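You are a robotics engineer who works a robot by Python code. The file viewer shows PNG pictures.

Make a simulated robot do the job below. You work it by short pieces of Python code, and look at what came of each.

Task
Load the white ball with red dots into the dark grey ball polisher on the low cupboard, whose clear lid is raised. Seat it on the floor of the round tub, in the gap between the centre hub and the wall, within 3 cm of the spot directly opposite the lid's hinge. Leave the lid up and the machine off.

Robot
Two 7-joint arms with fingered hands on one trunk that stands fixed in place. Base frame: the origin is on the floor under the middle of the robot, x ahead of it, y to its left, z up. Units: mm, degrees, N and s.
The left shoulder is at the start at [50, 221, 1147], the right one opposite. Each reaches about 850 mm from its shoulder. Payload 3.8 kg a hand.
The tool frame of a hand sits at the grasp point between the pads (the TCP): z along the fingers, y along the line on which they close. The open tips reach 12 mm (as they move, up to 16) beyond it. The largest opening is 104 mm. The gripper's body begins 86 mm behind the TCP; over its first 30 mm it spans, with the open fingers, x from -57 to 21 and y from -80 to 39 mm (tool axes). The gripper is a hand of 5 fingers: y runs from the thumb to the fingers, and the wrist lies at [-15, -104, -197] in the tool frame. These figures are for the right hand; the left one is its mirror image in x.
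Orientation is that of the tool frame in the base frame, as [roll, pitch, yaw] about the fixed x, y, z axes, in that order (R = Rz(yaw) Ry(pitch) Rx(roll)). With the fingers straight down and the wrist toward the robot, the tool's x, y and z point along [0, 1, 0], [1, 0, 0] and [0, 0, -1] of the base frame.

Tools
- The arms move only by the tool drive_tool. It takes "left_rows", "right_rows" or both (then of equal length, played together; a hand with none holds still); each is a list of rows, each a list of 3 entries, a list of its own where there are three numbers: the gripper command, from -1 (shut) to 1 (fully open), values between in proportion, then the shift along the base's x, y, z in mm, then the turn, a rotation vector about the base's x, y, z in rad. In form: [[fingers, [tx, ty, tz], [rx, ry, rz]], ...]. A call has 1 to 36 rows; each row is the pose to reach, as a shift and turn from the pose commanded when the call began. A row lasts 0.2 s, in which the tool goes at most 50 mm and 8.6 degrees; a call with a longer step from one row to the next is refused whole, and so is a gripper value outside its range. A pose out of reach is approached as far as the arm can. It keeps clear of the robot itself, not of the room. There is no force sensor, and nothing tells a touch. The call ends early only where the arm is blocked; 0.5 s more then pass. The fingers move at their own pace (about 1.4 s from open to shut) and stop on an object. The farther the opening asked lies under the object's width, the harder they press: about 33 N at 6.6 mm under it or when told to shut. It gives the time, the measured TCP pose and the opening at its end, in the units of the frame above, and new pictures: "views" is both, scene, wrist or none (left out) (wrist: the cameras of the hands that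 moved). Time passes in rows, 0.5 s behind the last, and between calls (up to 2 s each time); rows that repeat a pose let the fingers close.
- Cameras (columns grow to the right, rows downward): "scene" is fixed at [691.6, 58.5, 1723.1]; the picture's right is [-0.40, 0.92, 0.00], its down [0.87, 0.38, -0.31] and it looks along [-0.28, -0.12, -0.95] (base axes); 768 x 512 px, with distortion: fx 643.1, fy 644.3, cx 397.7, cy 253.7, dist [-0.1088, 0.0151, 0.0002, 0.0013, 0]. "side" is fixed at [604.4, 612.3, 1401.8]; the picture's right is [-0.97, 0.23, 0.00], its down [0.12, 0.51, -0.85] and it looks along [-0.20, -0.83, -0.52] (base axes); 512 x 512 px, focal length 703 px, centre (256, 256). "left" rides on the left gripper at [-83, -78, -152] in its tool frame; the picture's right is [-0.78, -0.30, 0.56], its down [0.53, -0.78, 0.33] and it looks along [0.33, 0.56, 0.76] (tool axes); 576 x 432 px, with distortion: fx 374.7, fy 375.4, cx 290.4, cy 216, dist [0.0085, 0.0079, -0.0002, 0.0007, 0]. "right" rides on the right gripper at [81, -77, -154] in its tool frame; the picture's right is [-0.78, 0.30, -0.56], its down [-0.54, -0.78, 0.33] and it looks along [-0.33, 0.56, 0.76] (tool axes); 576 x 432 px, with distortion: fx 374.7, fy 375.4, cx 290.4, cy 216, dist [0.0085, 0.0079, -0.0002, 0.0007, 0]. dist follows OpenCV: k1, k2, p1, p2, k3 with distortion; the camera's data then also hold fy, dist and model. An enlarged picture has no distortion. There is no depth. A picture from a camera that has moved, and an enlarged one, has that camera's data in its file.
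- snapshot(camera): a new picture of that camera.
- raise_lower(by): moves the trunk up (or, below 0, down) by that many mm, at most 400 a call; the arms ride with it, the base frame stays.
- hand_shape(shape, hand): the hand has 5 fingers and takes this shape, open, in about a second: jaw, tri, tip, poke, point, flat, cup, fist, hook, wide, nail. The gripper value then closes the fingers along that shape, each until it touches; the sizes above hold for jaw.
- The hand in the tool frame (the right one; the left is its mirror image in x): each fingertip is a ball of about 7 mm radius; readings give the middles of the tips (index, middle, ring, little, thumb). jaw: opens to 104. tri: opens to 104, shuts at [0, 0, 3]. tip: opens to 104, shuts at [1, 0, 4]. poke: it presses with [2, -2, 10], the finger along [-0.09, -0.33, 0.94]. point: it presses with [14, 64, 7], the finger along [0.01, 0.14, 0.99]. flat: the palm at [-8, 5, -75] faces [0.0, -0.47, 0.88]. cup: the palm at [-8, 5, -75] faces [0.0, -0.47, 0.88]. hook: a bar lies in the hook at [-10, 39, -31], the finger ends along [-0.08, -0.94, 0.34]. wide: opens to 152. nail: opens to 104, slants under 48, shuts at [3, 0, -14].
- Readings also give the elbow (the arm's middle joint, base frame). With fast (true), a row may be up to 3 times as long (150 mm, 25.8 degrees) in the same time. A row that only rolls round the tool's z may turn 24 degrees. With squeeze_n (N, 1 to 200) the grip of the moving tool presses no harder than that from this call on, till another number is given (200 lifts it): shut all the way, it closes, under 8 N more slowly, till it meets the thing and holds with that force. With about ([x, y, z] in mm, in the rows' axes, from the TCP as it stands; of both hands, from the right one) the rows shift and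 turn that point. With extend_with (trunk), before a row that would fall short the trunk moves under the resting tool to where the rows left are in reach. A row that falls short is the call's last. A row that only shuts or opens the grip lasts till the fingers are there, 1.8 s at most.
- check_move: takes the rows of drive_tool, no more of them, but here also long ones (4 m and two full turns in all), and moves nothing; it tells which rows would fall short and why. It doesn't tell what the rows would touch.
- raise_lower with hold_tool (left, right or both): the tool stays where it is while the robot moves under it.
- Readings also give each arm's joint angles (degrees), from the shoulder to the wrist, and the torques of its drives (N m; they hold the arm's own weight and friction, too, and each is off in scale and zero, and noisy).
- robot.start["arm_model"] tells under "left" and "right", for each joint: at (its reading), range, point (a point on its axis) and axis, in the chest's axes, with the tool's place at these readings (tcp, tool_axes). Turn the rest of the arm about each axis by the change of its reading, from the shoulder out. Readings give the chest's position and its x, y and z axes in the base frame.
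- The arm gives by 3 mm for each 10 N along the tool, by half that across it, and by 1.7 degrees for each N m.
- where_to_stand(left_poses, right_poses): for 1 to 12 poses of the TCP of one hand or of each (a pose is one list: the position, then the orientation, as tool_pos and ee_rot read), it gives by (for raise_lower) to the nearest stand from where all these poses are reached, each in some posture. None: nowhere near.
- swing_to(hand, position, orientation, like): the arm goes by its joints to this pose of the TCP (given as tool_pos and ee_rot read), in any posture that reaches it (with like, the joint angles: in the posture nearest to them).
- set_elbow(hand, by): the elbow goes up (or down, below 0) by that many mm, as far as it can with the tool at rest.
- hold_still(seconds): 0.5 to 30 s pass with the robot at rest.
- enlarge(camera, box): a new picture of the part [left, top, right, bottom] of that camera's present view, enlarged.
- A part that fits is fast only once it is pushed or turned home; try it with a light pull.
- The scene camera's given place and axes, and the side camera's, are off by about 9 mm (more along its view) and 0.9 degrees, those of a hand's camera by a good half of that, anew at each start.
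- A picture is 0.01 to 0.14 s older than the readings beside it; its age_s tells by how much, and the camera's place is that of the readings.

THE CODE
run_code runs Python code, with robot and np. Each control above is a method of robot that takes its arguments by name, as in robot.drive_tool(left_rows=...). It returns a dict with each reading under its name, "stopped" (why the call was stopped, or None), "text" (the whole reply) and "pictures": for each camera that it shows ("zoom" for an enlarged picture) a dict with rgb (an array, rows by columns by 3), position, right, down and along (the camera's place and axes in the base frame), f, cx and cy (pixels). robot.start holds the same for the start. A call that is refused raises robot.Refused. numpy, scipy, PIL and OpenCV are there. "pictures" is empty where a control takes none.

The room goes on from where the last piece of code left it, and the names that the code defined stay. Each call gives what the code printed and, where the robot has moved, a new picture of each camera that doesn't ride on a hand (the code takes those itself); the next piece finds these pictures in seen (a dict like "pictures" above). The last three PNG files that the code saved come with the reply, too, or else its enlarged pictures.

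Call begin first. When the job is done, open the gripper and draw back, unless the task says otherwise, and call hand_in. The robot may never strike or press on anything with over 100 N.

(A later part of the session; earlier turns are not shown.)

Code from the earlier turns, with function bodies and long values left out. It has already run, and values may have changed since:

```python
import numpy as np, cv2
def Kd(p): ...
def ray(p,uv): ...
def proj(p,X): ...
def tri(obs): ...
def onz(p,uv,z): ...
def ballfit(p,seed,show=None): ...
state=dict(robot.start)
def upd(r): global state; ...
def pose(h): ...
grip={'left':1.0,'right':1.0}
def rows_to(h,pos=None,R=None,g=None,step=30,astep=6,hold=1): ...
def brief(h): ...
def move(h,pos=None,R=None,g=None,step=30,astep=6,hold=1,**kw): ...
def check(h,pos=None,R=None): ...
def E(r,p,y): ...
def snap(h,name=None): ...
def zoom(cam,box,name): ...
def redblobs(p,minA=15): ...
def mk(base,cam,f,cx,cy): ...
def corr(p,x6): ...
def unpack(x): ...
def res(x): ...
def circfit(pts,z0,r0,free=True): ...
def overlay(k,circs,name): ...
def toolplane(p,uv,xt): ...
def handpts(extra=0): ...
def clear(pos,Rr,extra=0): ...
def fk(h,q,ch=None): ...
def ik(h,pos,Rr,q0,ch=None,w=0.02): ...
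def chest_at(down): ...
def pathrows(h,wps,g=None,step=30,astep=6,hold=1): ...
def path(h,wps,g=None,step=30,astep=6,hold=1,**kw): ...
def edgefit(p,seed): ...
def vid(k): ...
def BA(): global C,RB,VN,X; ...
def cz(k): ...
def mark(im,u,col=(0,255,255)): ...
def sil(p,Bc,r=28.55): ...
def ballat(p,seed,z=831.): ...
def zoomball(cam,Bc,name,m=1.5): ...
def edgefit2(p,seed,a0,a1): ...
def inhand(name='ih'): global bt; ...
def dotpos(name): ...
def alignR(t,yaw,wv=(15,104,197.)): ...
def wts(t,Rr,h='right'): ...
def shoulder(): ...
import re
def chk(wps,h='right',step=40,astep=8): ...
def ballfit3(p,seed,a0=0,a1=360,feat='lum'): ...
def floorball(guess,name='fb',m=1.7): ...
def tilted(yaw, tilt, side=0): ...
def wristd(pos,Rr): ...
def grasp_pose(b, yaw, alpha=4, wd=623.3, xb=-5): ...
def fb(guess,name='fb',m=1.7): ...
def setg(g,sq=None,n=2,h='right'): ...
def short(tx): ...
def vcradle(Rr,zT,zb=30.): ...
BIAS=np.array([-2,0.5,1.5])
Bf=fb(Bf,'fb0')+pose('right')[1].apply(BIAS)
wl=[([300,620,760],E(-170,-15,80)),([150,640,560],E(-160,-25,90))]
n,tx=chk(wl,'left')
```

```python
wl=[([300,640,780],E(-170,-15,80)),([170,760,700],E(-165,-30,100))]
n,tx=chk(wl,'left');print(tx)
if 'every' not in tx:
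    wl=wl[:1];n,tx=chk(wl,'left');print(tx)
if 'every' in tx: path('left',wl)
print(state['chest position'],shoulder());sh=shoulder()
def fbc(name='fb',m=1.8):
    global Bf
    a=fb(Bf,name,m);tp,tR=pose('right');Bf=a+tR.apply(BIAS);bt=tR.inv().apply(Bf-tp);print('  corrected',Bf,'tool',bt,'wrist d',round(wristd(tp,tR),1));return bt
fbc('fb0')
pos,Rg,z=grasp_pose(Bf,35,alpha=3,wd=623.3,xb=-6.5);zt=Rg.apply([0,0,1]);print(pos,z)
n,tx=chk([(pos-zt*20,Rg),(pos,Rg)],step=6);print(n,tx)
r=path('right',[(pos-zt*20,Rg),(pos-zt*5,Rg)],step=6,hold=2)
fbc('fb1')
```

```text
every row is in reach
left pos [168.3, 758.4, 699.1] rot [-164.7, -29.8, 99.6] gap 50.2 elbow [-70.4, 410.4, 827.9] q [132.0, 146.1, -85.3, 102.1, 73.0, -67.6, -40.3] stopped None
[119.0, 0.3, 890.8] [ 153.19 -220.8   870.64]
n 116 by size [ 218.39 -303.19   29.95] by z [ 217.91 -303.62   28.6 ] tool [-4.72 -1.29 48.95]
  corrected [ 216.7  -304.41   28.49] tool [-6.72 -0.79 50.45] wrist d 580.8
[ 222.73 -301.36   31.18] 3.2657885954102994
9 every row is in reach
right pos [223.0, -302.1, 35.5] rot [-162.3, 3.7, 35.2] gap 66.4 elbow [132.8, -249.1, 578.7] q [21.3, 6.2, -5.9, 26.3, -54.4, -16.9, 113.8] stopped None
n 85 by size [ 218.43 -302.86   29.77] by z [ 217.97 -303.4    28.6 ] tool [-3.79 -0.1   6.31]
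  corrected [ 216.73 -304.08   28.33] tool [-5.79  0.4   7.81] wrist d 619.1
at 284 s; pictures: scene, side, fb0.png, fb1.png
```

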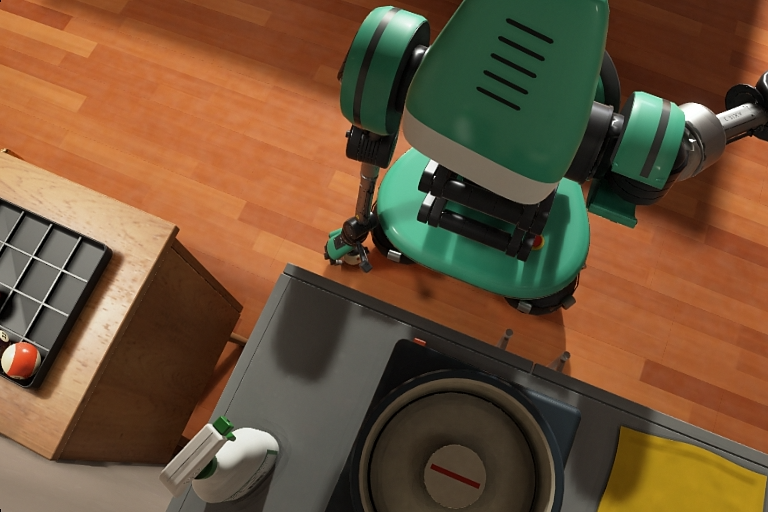

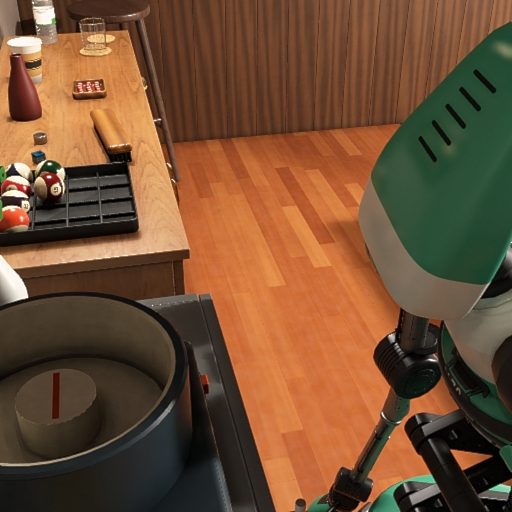

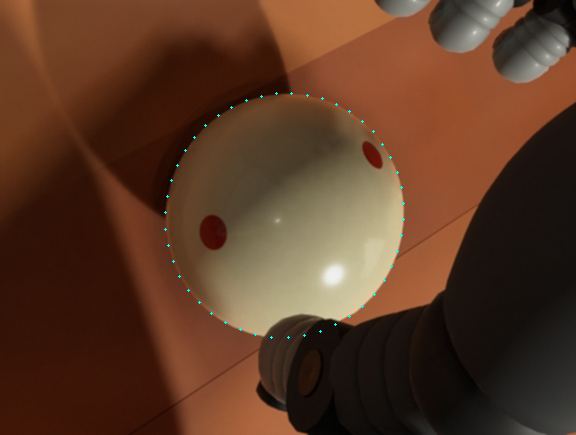

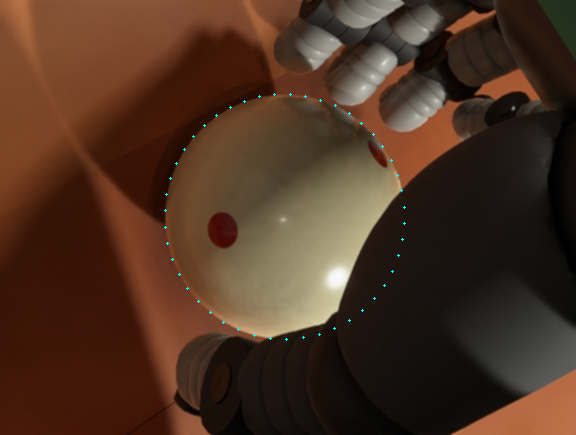

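```python
pos,Rg,z=grasp_pose(Bf,35,alpha=2,wd=624.0,xb=-7);zt=Rg.apply([0,0,1])
r=path('right',[(pos,Rg)],step=2.5,hold=3);print(r['text'][:200] if 'short' in r['text'] else '')
bt=fbc('fb0')
```

```text
right pos [223.2, -301.2, 31.4] rot [-161.3, 4.1, 35.4] gap 66.4 elbow [157.7, -247.7, 576.8] q [25.8, 6.0, -7.0, 18.4, -59.8, -14.7, 120.3] stopped None

n 77 by size [ 216.7 -303.6   29.1] by z [ 216.49 -303.83   28.6 ] tool [-6.51 -0.83  3.21]
  corrected [ 214.97 -304.81   27.66] tool [-8.51 -0.33  4.71] wrist d 622.8
at 285 s; pictures: scene, side, fb0.png
```

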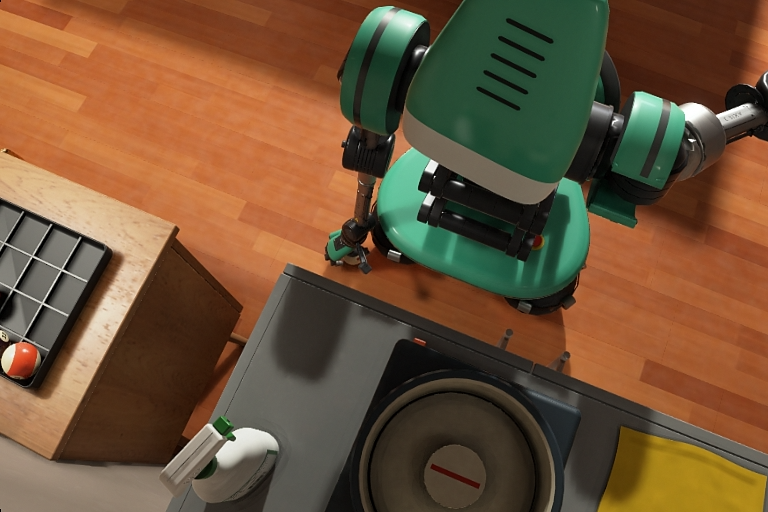

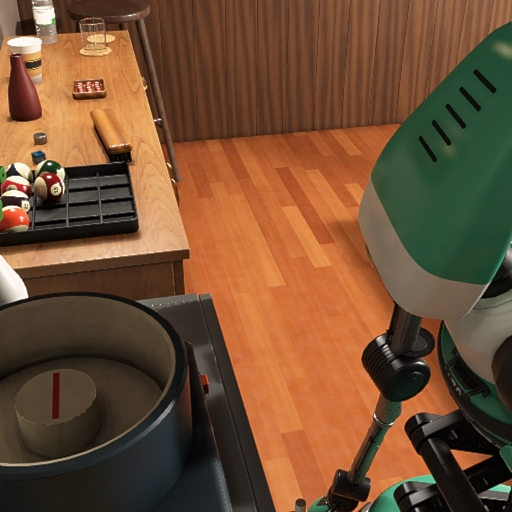

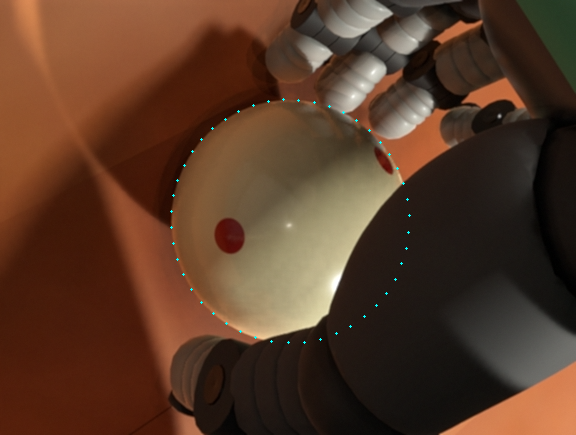

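```python
tp,tR=pose('right');d=(tp-sh)/np.linalg.norm(tp-sh)
rows=[[0.3,(d*s).tolist(),[0,0,0]] for s in (1,2.2,2.2,2.2)]
r=upd(robot.drive_tool(right_rows=rows));brief('right');print([l for l in r['text'].split('\n') if 'short' in l])
bt=fbc('fb0')
setg(0.16,1.5);setg(0.075,1.5);bt=fbc('fb1')
setg(0.0,1.5);bt=fbc('fb2')
```

```text
right pos [225.2, -301.7, 29.7] rot [-161.2, 3.7, 35.2] gap 66.5 elbow [175.2, -249.9, 575.1] q [32.2, 10.8, -61.8, 12.9, -28.9, -17.5, 144.2] stopped None
[]
n 79 by size [ 217.04 -303.77   29.53] by z [ 216.64 -304.21   28.6 ] tool [-7.84 -2.63  1.61]
  corrected [ 215.32 -304.98   28.09] tool [-9.84 -2.13  3.11] wrist d 624.5
g 0.16 asked 60.3 gap 60.4 [[6.4, 37.3, 4.0], [-10.8, 37.6, 4.1], [-26.5, 38.2, 0.1], [-42.5, 36.5, -11.1], [-0.4, -37.7, 2.4]] dt 1.4
g 0.075 asked 55.9 gap 56.8 [[5.7, 35.7, 4.6], [-10.5, 35.2, 3.8], [-27.0, 35.2, 0.3], [-42.4, 37.2, -13.4], [0.1, -36.4, 3.1]] dt 0.9
n 61 by size [ 217.68 -305.16   29.6 ] by z [ 217.26 -305.63   28.6 ] tool [-8.15 -1.01  1.01]
  corrected [ 215.96 -306.36   28.15] tool [-10.15  -0.51   2.51] wrist d 624.5
g 0.0 asked 52.0 gap 51.8 [[5.9, 31.6, 3.4], [-10.7, 33.9, 3.7], [-26.6, 30.0, -0.3], [-43.5, 29.6, -12.6], [-0.1, -34.3, 2.4]] dt 1.2
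n 60 by size [ 213.85 -306.59   29.72] by z [ 213.35 -307.13   28.6 ] tool [-12.11  -1.95   1.47]
  corrected [ 212.13 -307.8    28.27] tool [-14.11  -1.45   2.97] wrist d 624.5
at 291 s; pictures: scene, side, fb0.png, fb1.png, fb2.png
```

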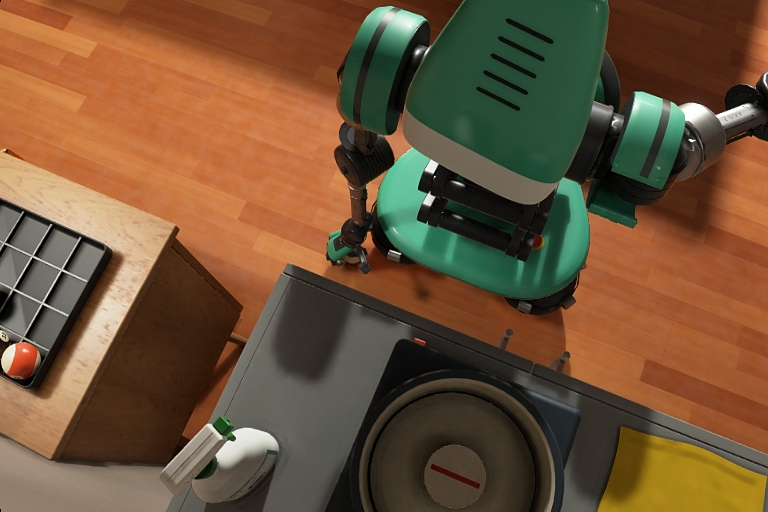

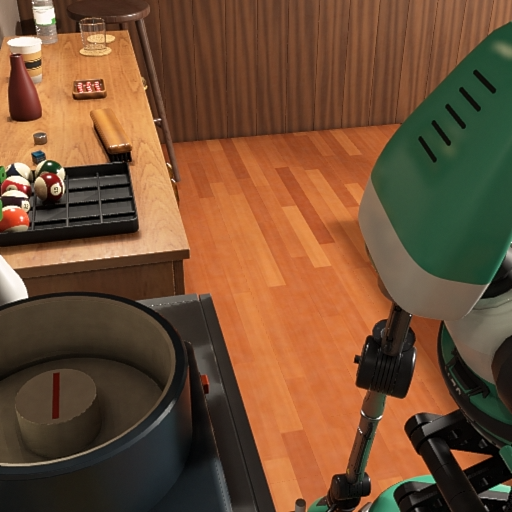

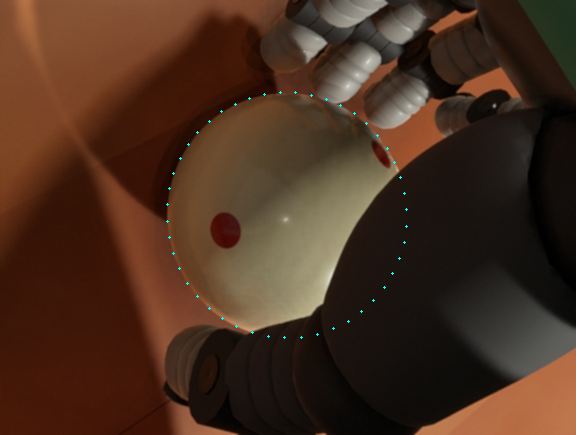

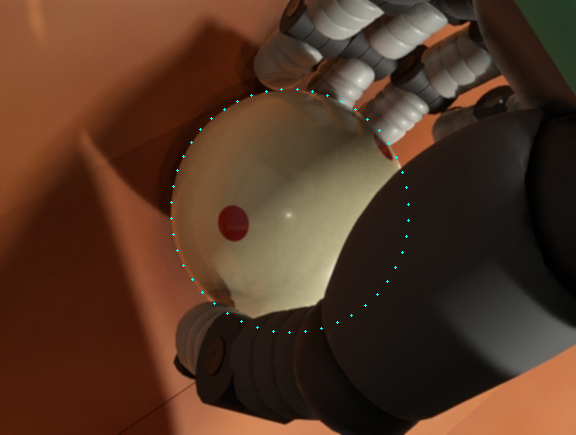

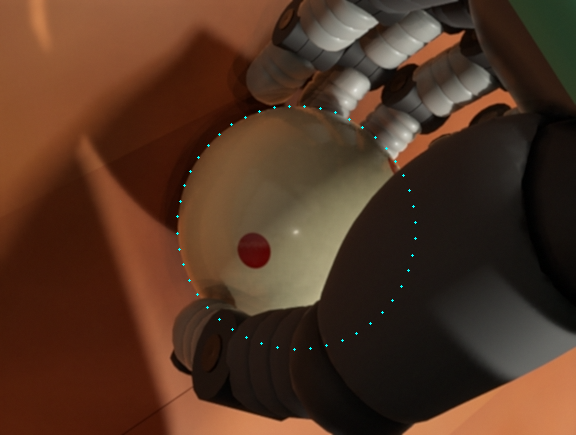

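```python
upd(robot.hold_still(seconds=2));print(state['t'],state['right_finger_gap'],state['right_fingertips'])
snap('right','a.png')
bt=fbc('fb0')
```

```text
293.3 51.5 [[5.9, 31.6, 3.4], [-10.7, 33.9, 3.7], [-26.6, 30.0, -0.3], [-43.5, 29.6, -12.6], [-0.1, -34.3, 2.4]]
view right 18
n 53 by size [ 213.72 -306.57   29.65] by z [ 213.26 -307.07   28.6 ] tool [-12.19  -2.02   1.57]
  corrected [ 212.   -307.77   28.21] tool [-14.19  -1.52   3.07] wrist d 624.5
at 293 s; pictures: scene, side, a.png, fb0.png
```

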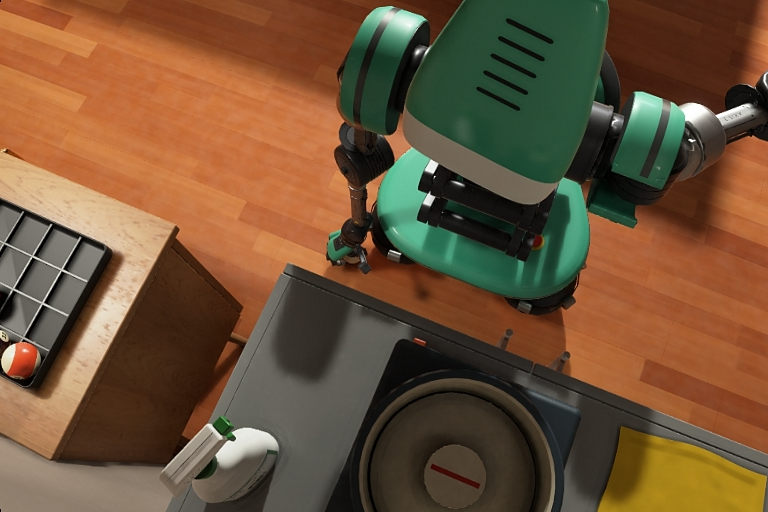

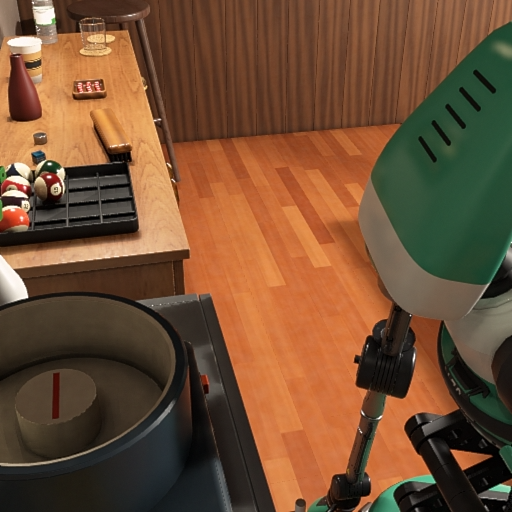

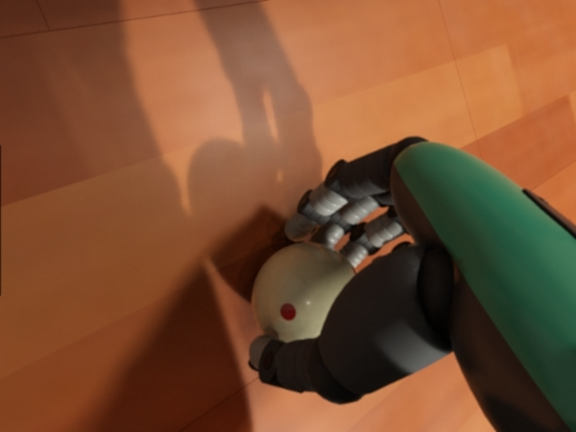

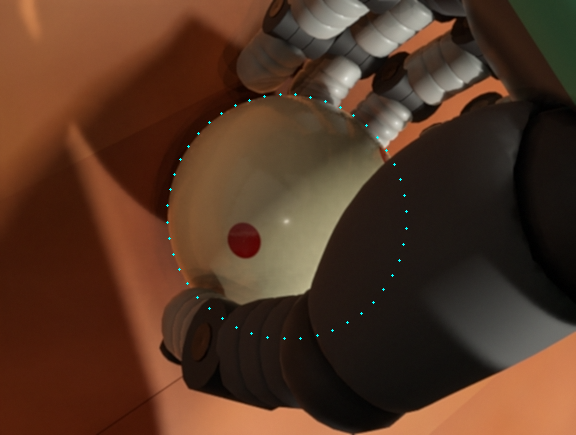

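```python
setg(0.3,1.5,n=3)
bt=fbc('fb0')
tp,tR=pose('right');zt=tR.apply([0,0,1])
path('right',[(tp-zt*15,tR),(tp-zt*60,tR),(tp-zt*60+[10,-20,40],tR)],step=8,hold=1)
bt=fbc('fb1')
for yaw in (-20,-35,-50,-65):
    pos,Rr,z=grasp_pose(Bf,yaw,alpha=3,wd=623.8,xb=-5)
    n,tx=chk([(pos-Rr.apply([0,0,100])+[10,-10,0],Rr),(pos-Rr.apply([0,0,50]),Rr),(pos,Rr)],step=14,astep=8)
    print(yaw,round(z,1),(pos+Rr.apply([[6,41,4],[-11,41,4],[-27,42,0],[0,-41,3]]))[:,2].round(1),n,short(tx))
```

```text
g 0.3 asked 67.6 gap 67.6 [[6.3, 41.4, 4.1], [-10.6, 40.2, 4.0], [-26.7, 40.4, -0.4], [-42.7, 44.3, -12.7], [-0.4, -42.2, 2.7]] dt 1.8
n 74 by size [ 212.79 -306.93   29.37] by z [ 212.44 -307.3    28.6 ] tool [-13.14  -2.14   1.98]
  corrected [ 211.07 -308.13   27.92] tool [-15.14  -1.64   3.48] wrist d 624.5
right pos [245.9, -336.0, 124.1] rot [-161.2, 3.8, 35.4] gap 67.6 elbow [116.7, -405.1, 643.2] q [17.0, 42.5, -53.9, 72.3, -4.9, -41.0, 120.7] stopped None
n 129 by size [ 213.58 -305.41   31.91] by z [ 212.34 -305.99   28.6 ] tool [ -2.49 -11.5  101.69]
  corrected [ 211.86 -306.61   30.47] tool [ -4.49 -11.   103.19] wrist d 538.2
-20 0.5 [13.2 12.7 15.6 42.7] 15 every row is in reach
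-35 0.5 [12.4 11.6 14.2 43.8] 17 every row is in reach
-50 0.5 [11.4 10.4 12.8 45. ] 19 every row is in reach
-65 0.5 [10.2  9.3 11.6 46.2] 21 every row is in reach
at 298 s; pictures: scene, side, fb0.png, fb1.png
```

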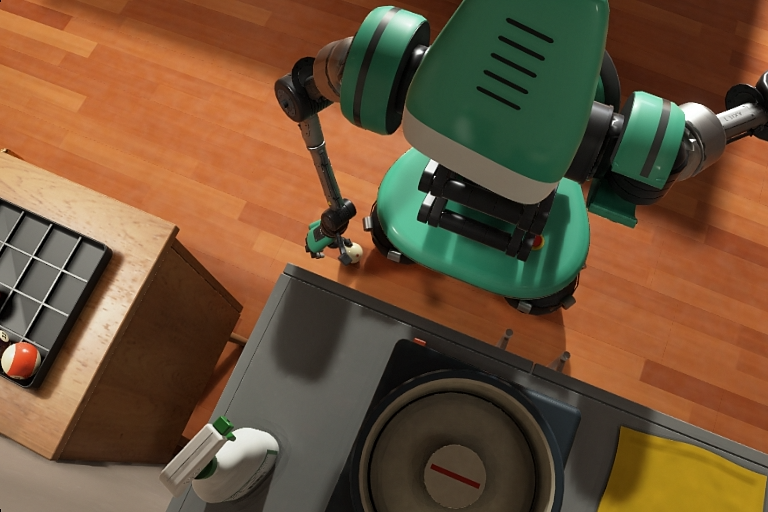

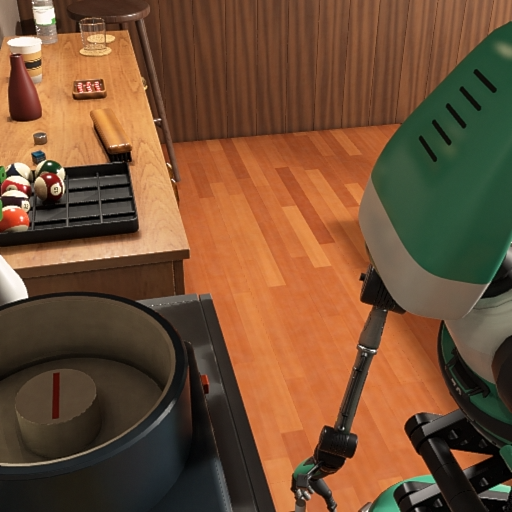

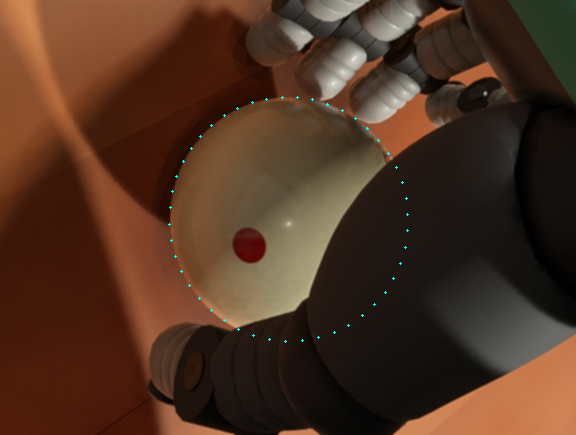

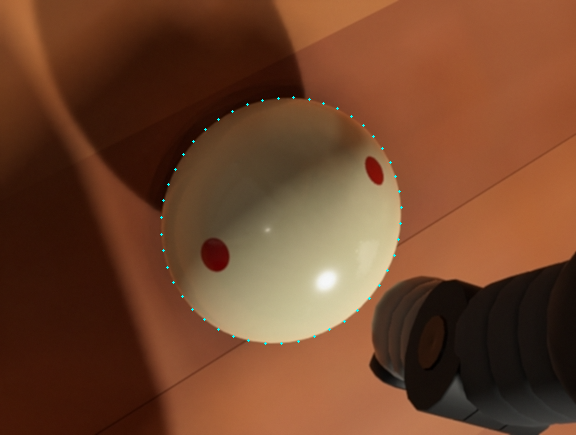

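```python
Bf=np.array([211.3,-307.5,28.6])
pos,Rg,z=grasp_pose(Bf,-50,alpha=3,wd=623.8,xb=-5);zt=Rg.apply([0,0,1])
path('right',[(pos-zt*100+[10,-10,0],Rg),(pos-zt*65,Rg)],step=14,astep=6,hold=2)
bt=fbc('fb0');snap('right','a.png')
for xy in ((205,-300),(198,-292),(190,-285),(190,-298),(175,-300),(210,-285),(215,-270),(160,-310)):
    o=[]
    for yaw in (-30,-50,-70):
        b=np.array([*xy,28.6]);pos,Rr,z=grasp_pose(b,yaw,alpha=3,wd=623.5,xb=-5)
        n,tx=chk([(pos-Rr.apply([0,0,60]),Rr),(pos,Rr)],step=12)
        o.append((yaw,'ok' if 'every' in tx else re.findall(r'row (\d+):',tx)[0]+'/'+str(n)+tx.split(': ')[2][:22]))
    print(xy,round(z,1),o)
```

```text
right pos [194.8, -324.3, 90.2] rot [-156.2, -3.2, -47.2] gap 67.6 elbow [36.7, -281.8, 606.5] q [1.7, 13.1, -6.7, 61.3, -2.1, -40.4, 151.0] stopped None
n 128 by size [ 214.71 -309.17   31.1 ] by z [ 214.31 -308.5    28.6 ] tool [-0.88  1.1  64.16]
  corrected [ 213.52 -307.67   29.41] tool [-2.88  1.6  65.66] wrist d 563.9
view right 19
(205, -300) 0.1 [(-30, 'ok'), (-50, 'ok'), (-70, 'ok')]
(198, -292) -1.1 [(-30, 'ok'), (-50, 'ok'), (-70, '3/9the arm would meet the')]
(190, -285) -2.2 [(-30, '7/9the arm would meet the'), (-50, '6/9the arm would meet the'), (-70, '4/9the arm would meet the')]
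(190, -298) -1.0 [(-30, 'ok'), (-50, 'ok'), (-70, '4/9the arm would meet the')]
(175, -300) -1.4 [(-30, '8/9the arm would meet the'), (-50, '9/9the arm would meet the'), (-70, '4/9the arm would meet the')]
(210, -285) -0.9 [(-30, 'ok'), (-50, 'ok'), (-70, '3/9the arm would meet the')]
(215, -270) -1.6 [(-30, '7/8the arm would meet the'), (-50, '8/9the arm would meet the'), (-70, '4/10the arm would meet the')]
(160, -310) -0.6 [(-30, '8/9the arm would meet the'), (-50, 'ok'), (-70, '9/10the arm would meet the')]
at 302 s; pictures: scene, side, fb0.png, a.png
```

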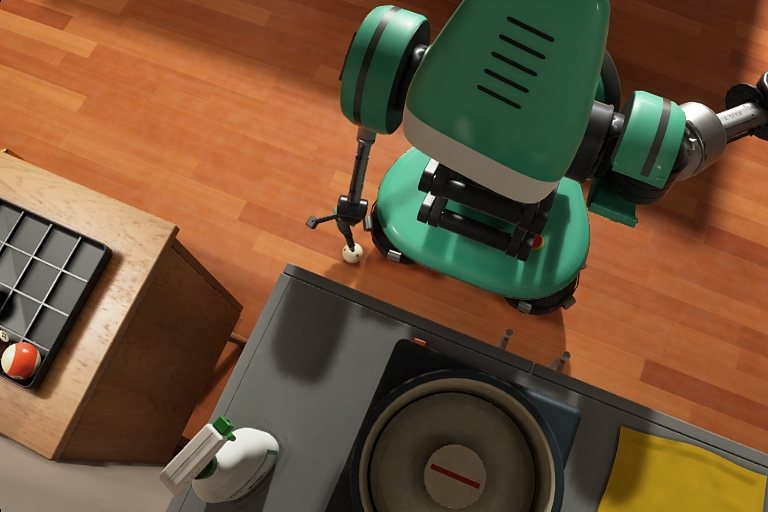

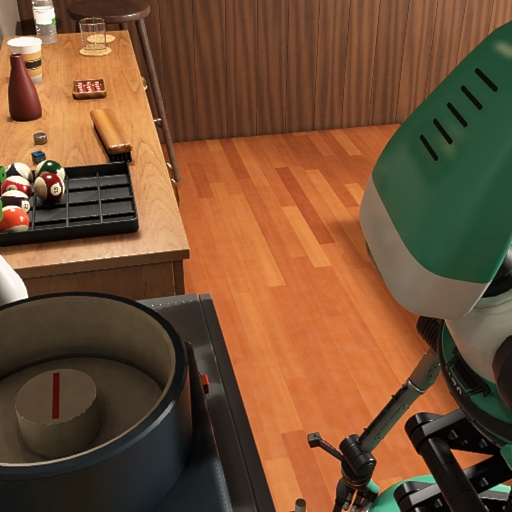

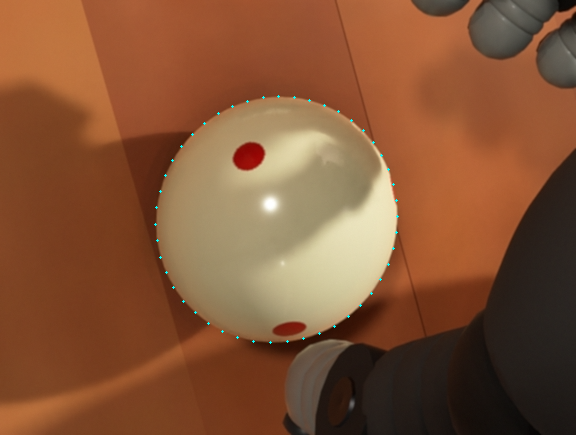

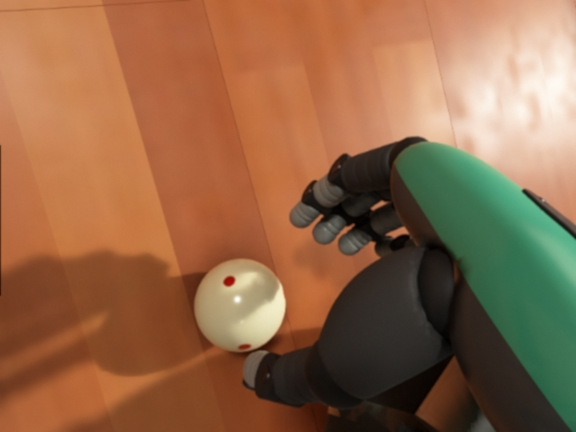

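```python
def seat(yaw,xb=-4,alpha=3,wd=624.3,tol=1.2,tries=3):
    global Rg,zt
    pos,Rg,z=grasp_pose(Bf,yaw,alpha=alpha,wd=621,xb=xb);zt=Rg.apply([0,0,1])
    if np.linalg.norm(pose('right')[0]-pos)>25: path('right',[(pos-zt*22,Rg)],step=8,hold=0)
    path('right',[(pos,Rg)],step=5,hold=2)
    for i in range(tries):
        bt=fbc(f'fb{i}')
        if abs(bt[0]-xb)<tol and abs(bt[1])<2 and wristd(*pose('right'))>wd-0.8: break
        pos,Rg,z=grasp_pose(Bf,yaw,alpha=alpha,wd=wd,xb=xb)
        path('right',[(pos,Rg)],step=2,hold=2)
    else: bt=fbc('fb3')
    return bt
bt=seat(-50)
```

```text
right pos [207.0, -318.1, 54.7] rot [-156.2, -3.2, -47.3] gap 67.6 elbow [91.8, -269.6, 588.1] q [12.9, 9.9, -7.3, 42.4, -5.0, -32.7, 151.6] stopped None
right pos [215.2, -311.7, 31.7] rot [-156.2, -3.3, -47.2] gap 67.6 elbow [157.2, -255.2, 578.0] q [25.9, 7.3, -9.4, 19.3, -9.0, -22.7, 155.8] stopped None
n 87 by size [ 214.06 -309.65   30.08] by z [ 213.58 -309.24   28.6 ] tool [-2.36  0.09  1.59]
  corrected [ 212.88 -308.15   28.39] tool [-4.36  0.59  3.09] wrist d 621.4
right pos [216.2, -309.6, 31.0] rot [-156.1, -3.2, -47.7] gap 67.6 elbow [172.8, -250.9, 578.2] q [28.8, 6.7, -9.6, 13.8, -10.2, -20.4, 157.4] stopped None
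n 86 by size [ 214.69 -307.96   30.45] by z [ 214.07 -307.44   28.6 ] tool [-2.26  0.18  0.38]
  corrected [ 213.51 -306.44   28.77] tool [-4.26  0.68  1.88] wrist d 622.0
right pos [216.0, -309.6, 31.0] rot [-156.1, -3.2, -47.8] gap 67.6 elbow [172.8, -250.9, 578.2] q [28.8, 6.7, -9.6, 13.9, -10.2, -20.4, 157.4] stopped None
n 83 by size [ 214.74 -308.05   30.75] by z [ 214.02 -307.45   28.6 ] tool [-2.01 -0.04  0.17]
  corrected [ 213.57 -306.54   29.06] tool [-4.01  0.46  1.67] wrist d 621.9
right pos [215.9, -309.6, 30.7] rot [-156.2, -3.2, -47.2] gap 67.6 elbow [174.6, -251.5, 577.7] q [29.2, 5.7, -2.5, 12.7, -15.9, -19.6, 155.3] stopped None
n 81 by size [ 214.55 -309.04   30.89] by z [ 213.77 -308.41   28.6 ] tool [-1.32  0.45 -0.49]
  corrected [ 213.36 -307.54   29.21] tool [-3.32  0.95  1.01] wrist d 622.1
at 308 s; pictures: scene, side, fb1.png, fb2.png, fb3.png
```

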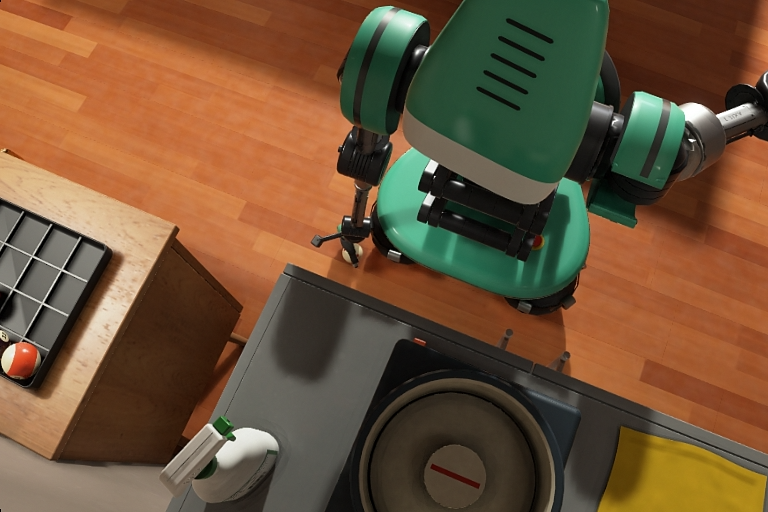

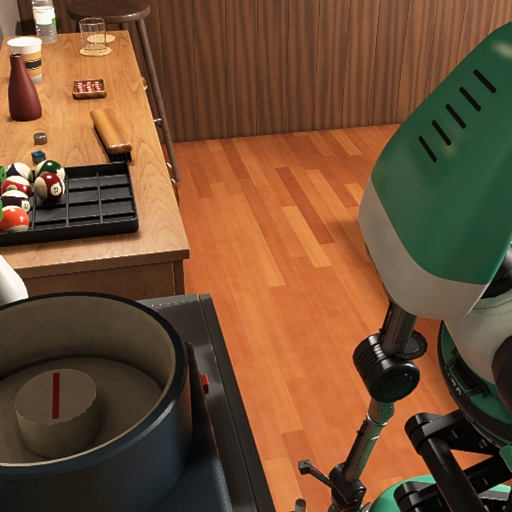

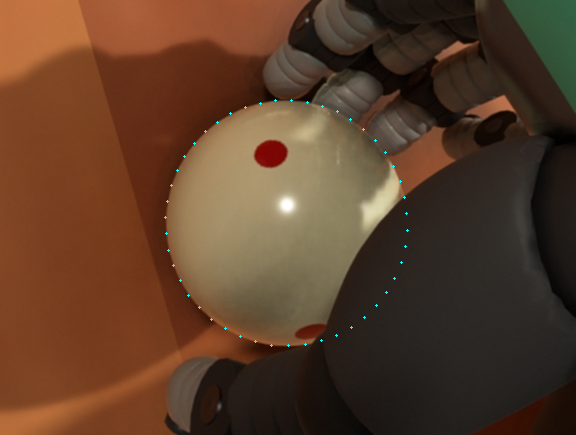

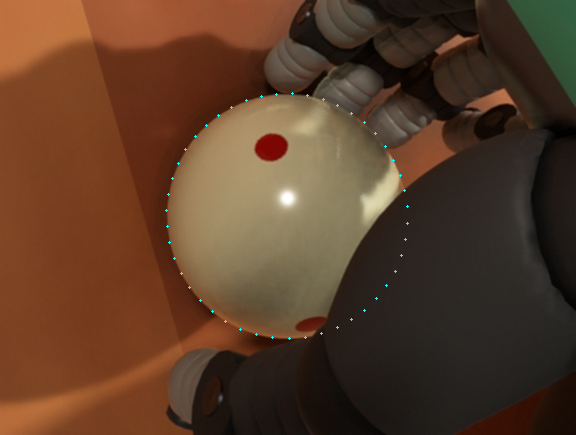

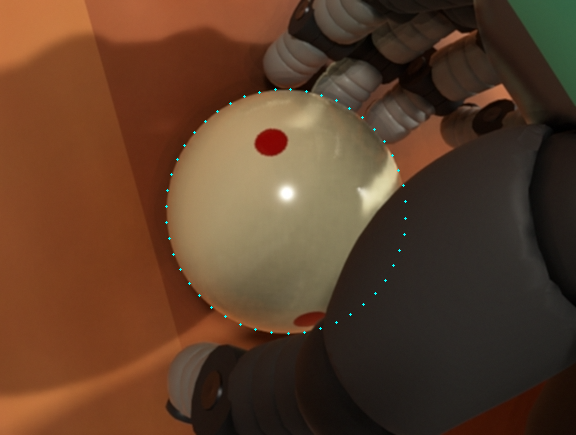

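```python
setg(0.16,1.5);setg(0.075,1.5);setg(0.0,1.5)
bt=fbc('fb0')
upd(robot.hold_still(seconds=2));print(state['right_finger_gap'],state['right_fingertips'])
bt=fbc('fb1')
```

```text
g 0.16 asked 60.3 gap 61.1 [[6.0, 36.5, 3.8], [-10.7, 37.0, 3.6], [-26.3, 37.7, 0.1], [-43.1, 40.3, -12.1], [-1.0, -38.9, 2.8]] dt 1.3
g 0.075 asked 55.9 gap 56.3 [[5.8, 35.2, 4.1], [-10.9, 35.7, 4.4], [-26.9, 35.7, 0.2], [-42.8, 37.0, -12.3], [0.4, -35.5, 3.2]] dt 0.9
g 0.0 asked 52.0 gap 54.0 [[6.1, 33.8, 4.1], [-10.9, 35.7, 4.4], [-27.4, 29.1, 1.0], [-43.1, 30.1, -12.9], [1.3, -35.2, 3.0]] dt 0.9
n 63 by size [ 215.73 -308.22   30.78] by z [ 215.01 -307.61   28.6 ] tool [-1.12 -0.8   0.2 ]
  corrected [ 214.55 -306.72   29.1 ] tool [-3.12 -0.3   1.7 ] wrist d 622.1
52.7 [[6.0, 33.0, 4.2], [-10.5, 34.3, 3.8], [-26.8, 28.0, 1.0], [-43.1, 30.1, -12.9], [0.4, -34.7, 3.2]]
n 59 by size [ 215.33 -307.73   30.77] by z [ 214.61 -307.12   28.6 ] tool [-1.76 -0.84  0.19]
  corrected [ 214.14 -306.23   29.09] tool [-3.76 -0.34  1.69] wrist d 622.1
at 313 s; pictures: scene, side, fb0.png, fb1.png
```

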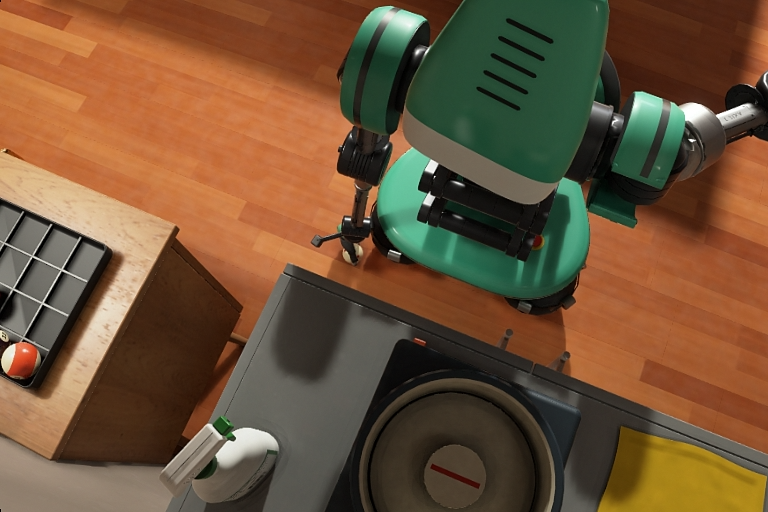

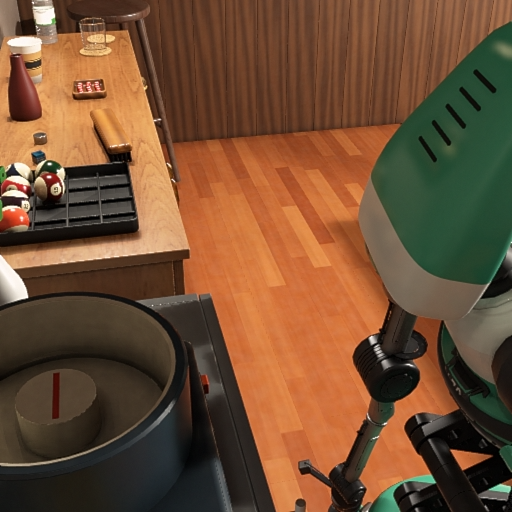

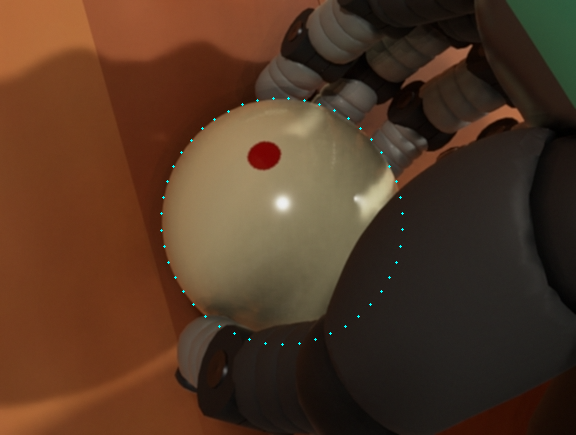

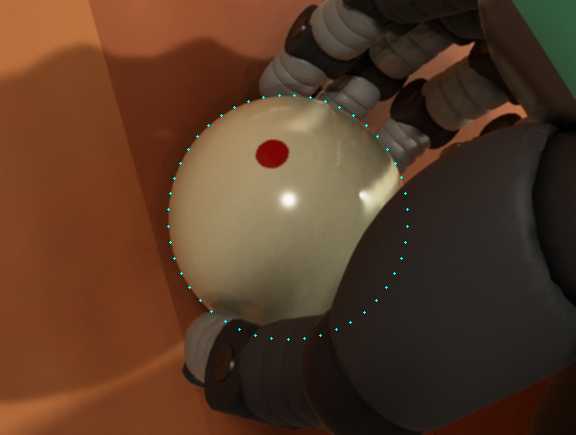

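```python
tp,tR=pose('right');d=(tp-sh)/np.linalg.norm(tp-sh)
rows=[[grip['right'],(-d*s).tolist(),[0,0,0]] for s in (1,2,3,4.5,4.5)]
r=upd(robot.drive_tool(right_rows=rows));brief('right');print(state['right_fingertips'])
snap('right','a.png')
bt=fbc('fb0')
```

```text
right pos [215.6, -310.4, 32.4] rot [-156.2, -3.1, -47.2] gap 52.8 elbow [152.4, -250.8, 578.1] q [24.8, 5.8, -1.8, 21.3, -13.4, -23.7, 152.4] stopped None
[[6.0, 33.0, 4.2], [-10.5, 34.3, 3.8], [-26.8, 28.0, 1.0], [-43.1, 30.1, -12.9], [1.1, -34.6, 3.3]]
view right 20
n 62 by size [ 214.94 -304.19   29.37] by z [ 214.69 -303.96   28.6 ] tool [-5.16 -2.31  4.03]
  corrected [ 213.75 -302.68   27.69] tool [-7.16 -1.81  5.53] wrist d 620.6
at 314 s; pictures: scene, side, a.png, fb0.png
```

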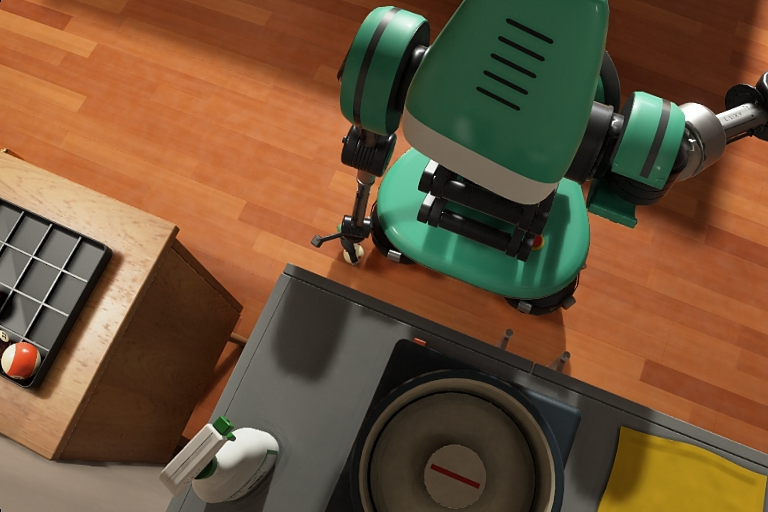

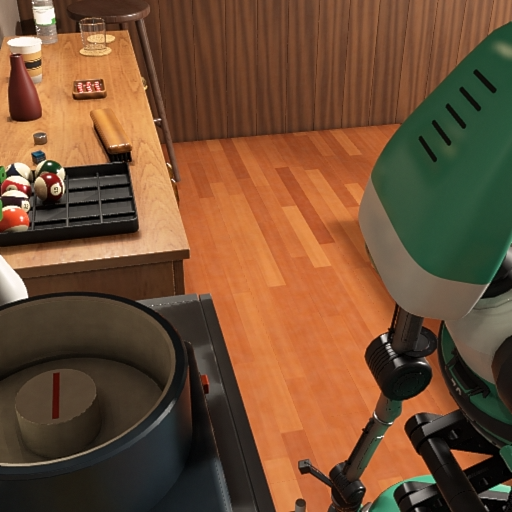

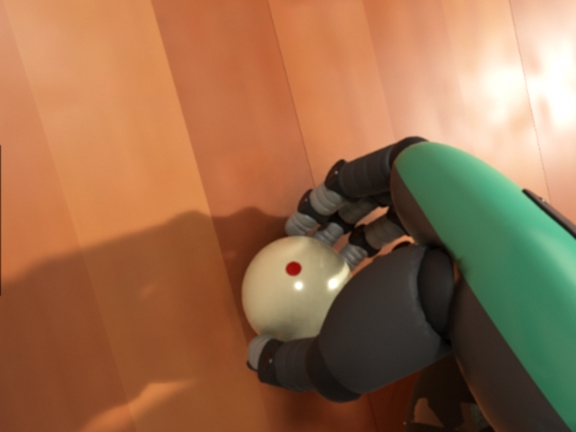

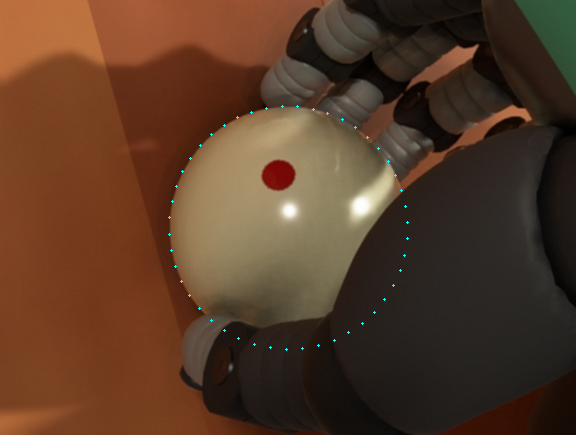

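```python
tgt=np.array([201,-294,28.6])
pos,Rg,z=grasp_pose(tgt,-48,alpha=3,wd=621.5,xb=-6);print(pos,z,chk([(pos,Rg)],step=2))
path('right',[(pos,Rg)],step=1.5,hold=2);print(state['right_fingertips'])
Bf=tgt.copy();bt=fbc('fb0')
setg(0.2,1.5,n=3);bt=fbc('fb1')
```

```text
[ 204.95 -298.49   29.53] 0.794824801371874 (9, 'every row is in reach')
right pos [206.0, -297.7, 30.2] rot [-156.4, -1.7, -45.7] gap 52.5 elbow [152.6, -246.3, 574.8] q [24.8, 5.1, -2.2, 20.0, -13.5, -23.2, 151.0] stopped None
[[6.0, 33.0, 4.2], [-10.5, 34.3, 3.8], [-26.8, 28.0, 1.0], [-43.1, 30.1, -12.9], [0.3, -34.6, 2.7]]
n 58 by size [ 203.87 -293.41   30.32] by z [ 203.23 -292.9    28.6 ] tool [-4.55 -1.45  0.35]
  corrected [ 202.61 -291.92   28.69] tool [-6.55 -0.95  1.85] wrist d 620.8
g 0.2 asked 62.4 gap 60.8 [[6.0, 38.1, 3.8], [-11.2, 38.5, 4.6], [-27.1, 38.2, 1.0], [-42.2, 40.7, -11.7], [0.3, -39.6, 3.1]] dt 1.6
n 68 by size [ 203.82 -293.23   30.68] by z [ 203.05 -292.59   28.6 ] tool [-4.56 -1.56  0.04]
  corrected [ 202.55 -291.73   29.06] tool [-6.56 -1.06  1.54] wrist d 620.7
at 318 s; pictures: scene, side, fb0.png, fb1.png
```

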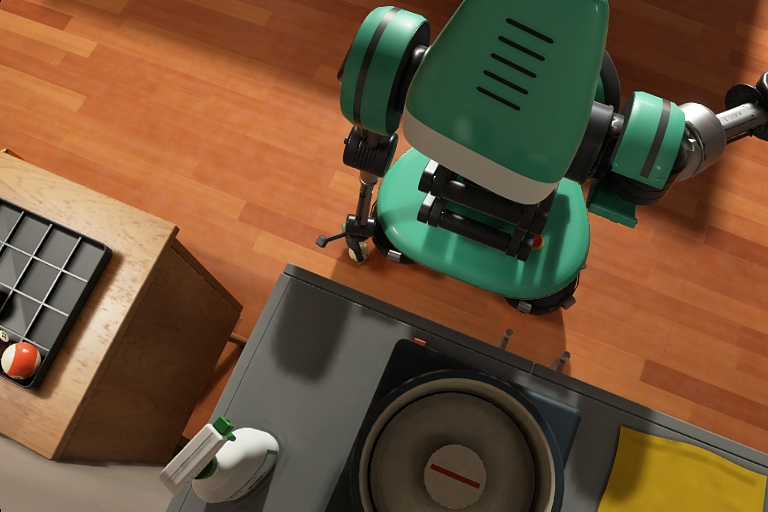

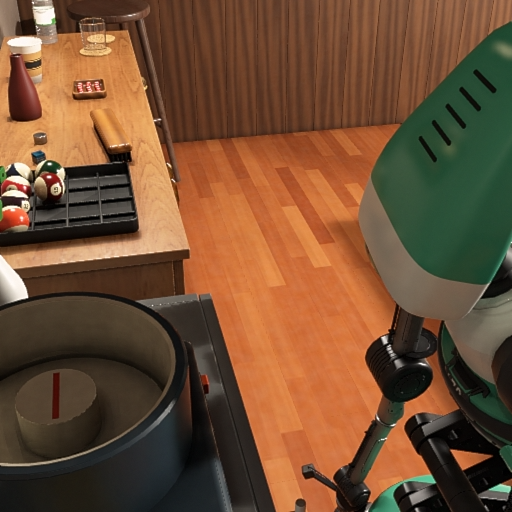

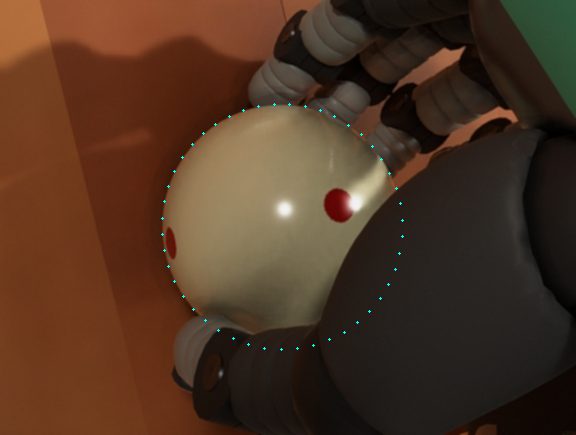

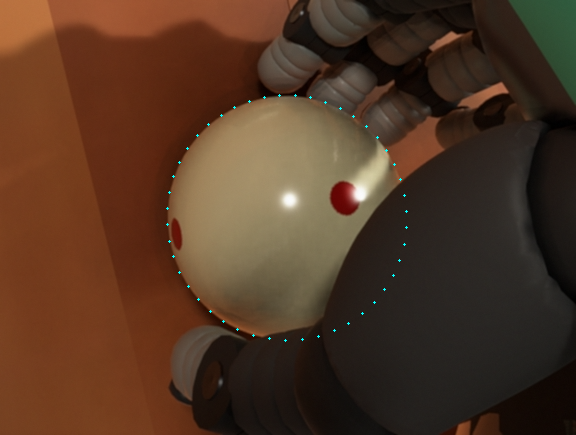

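```python
pos,Rg,z=grasp_pose(Bf,-48,alpha=2,wd=623.5,xb=-5);print(pos,z,(pos+Rg.apply([[6,38,4],[-11,38,4],[-27,38,0]]))[:,2],chk([(pos,Rg)],step=1.5))
r=path('right',[(pos,Rg)],step=1.5,hold=3);print([l for l in r['text'].split('\n') if 'short' in l])
bt=fbc('fb0')
```

```text
[ 206.85 -294.62   26.95] -2.5109602478969464 [ 7.56  6.98 10.07] (3, 'every row is in reach')
right pos [207.0, -295.5, 28.0] rot [-155.3, -1.4, -45.4] gap 60.8 elbow [166.1, -245.0, 577.3] q [27.2, 5.1, -2.0, 15.3, -12.5, -20.0, 149.7] stopped None
[]
n 74 by size [ 204.78 -294.37   30.8 ] by z [ 203.97 -293.68   28.6 ] tool [-2.3  -0.48 -2.93]
  corrected [ 203.52 -292.85   29.18] tool [-4.3   0.02 -1.43] wrist d 622.8
at 320 s; pictures: scene, side, fb0.png
```

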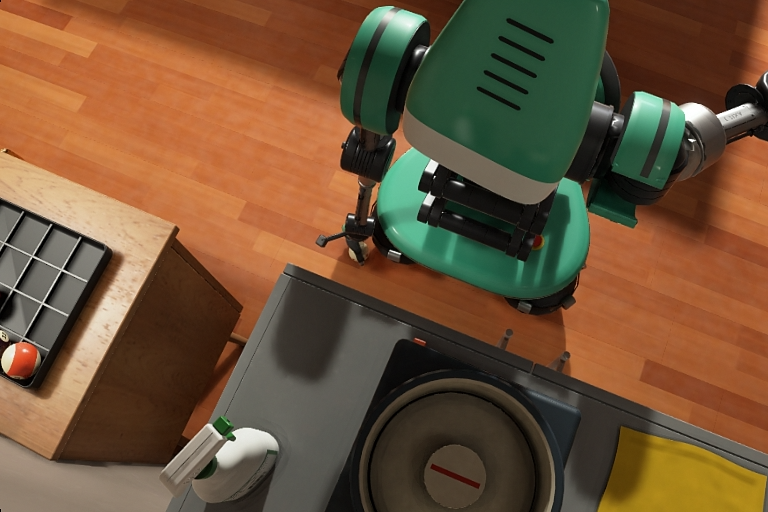

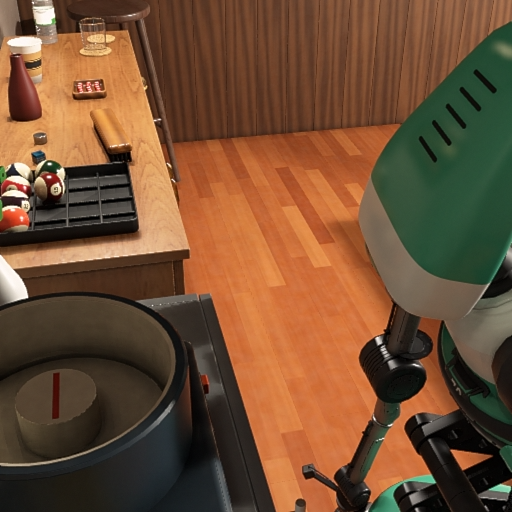

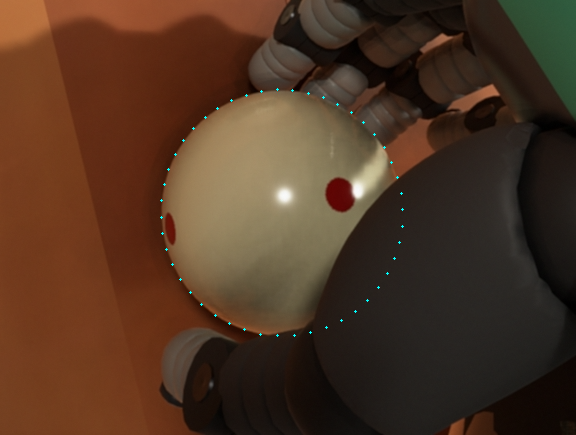

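```python
setg(0.075,1.5);setg(-0.01,1.5);upd(robot.hold_still(seconds=1))
bt=fbc('fb0');print(state['right_finger_gap'],state['right_fingertips'])
setg(-0.01,3,n=3);upd(robot.hold_still(seconds=1.5))
print(state['right_finger_gap'],state['right_fingertips']);bt=fbc('fb1')
```

```text
g 0.075 asked 55.9 gap 56.5 [[6.2, 34.8, 4.3], [-10.5, 36.0, 4.3], [-27.5, 35.7, 1.0], [-43.2, 37.6, -11.7], [-0.2, -36.3, 3.5]] dt 1.0
g -0.01 asked 51.5 gap 53.3 [[6.2, 33.2, 3.9], [-11.1, 34.6, 3.8], [-27.1, 28.9, 0.7], [-41.9, 30.5, -12.1], [0.0, -33.8, 2.6]] dt 1.0
n 54 by size [ 204.47 -293.92   29.84] by z [ 204.02 -293.53   28.6 ] tool [-2.93 -0.24 -1.99]
  corrected [ 203.22 -292.4    28.22] tool [-4.93  0.26 -0.49] wrist d 622.7
53.3 [[5.6, 33.4, 3.9], [-11.1, 34.6, 3.8], [-27.1, 28.9, 0.7], [-41.9, 30.5, -12.1], [0.0, -33.8, 2.6]]
g -0.01 asked 51.5 gap 51.0 [[6.2, 31.0, 4.0], [-11.1, 34.6, 3.8], [-27.1, 28.9, 0.7], [-41.9, 30.0, -11.7], [0.0, -33.8, 2.6]] dt 1.1
51.3 [[6.2, 31.0, 4.0], [-11.6, 33.4, 4.3], [-27.1, 28.9, 0.7], [-41.9, 30.0, -11.7], [0.0, -33.8, 2.6]]
n 52 by size [ 203.92 -292.64   30.67] by z [ 203.15 -291.98   28.6 ] tool [-4.13 -1.13 -2.54]
  corrected [ 202.67 -291.12   29.05] tool [-6.13 -0.63 -1.04] wrist d 622.7
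at 325 s; pictures: scene, side, fb0.png, fb1.png
```

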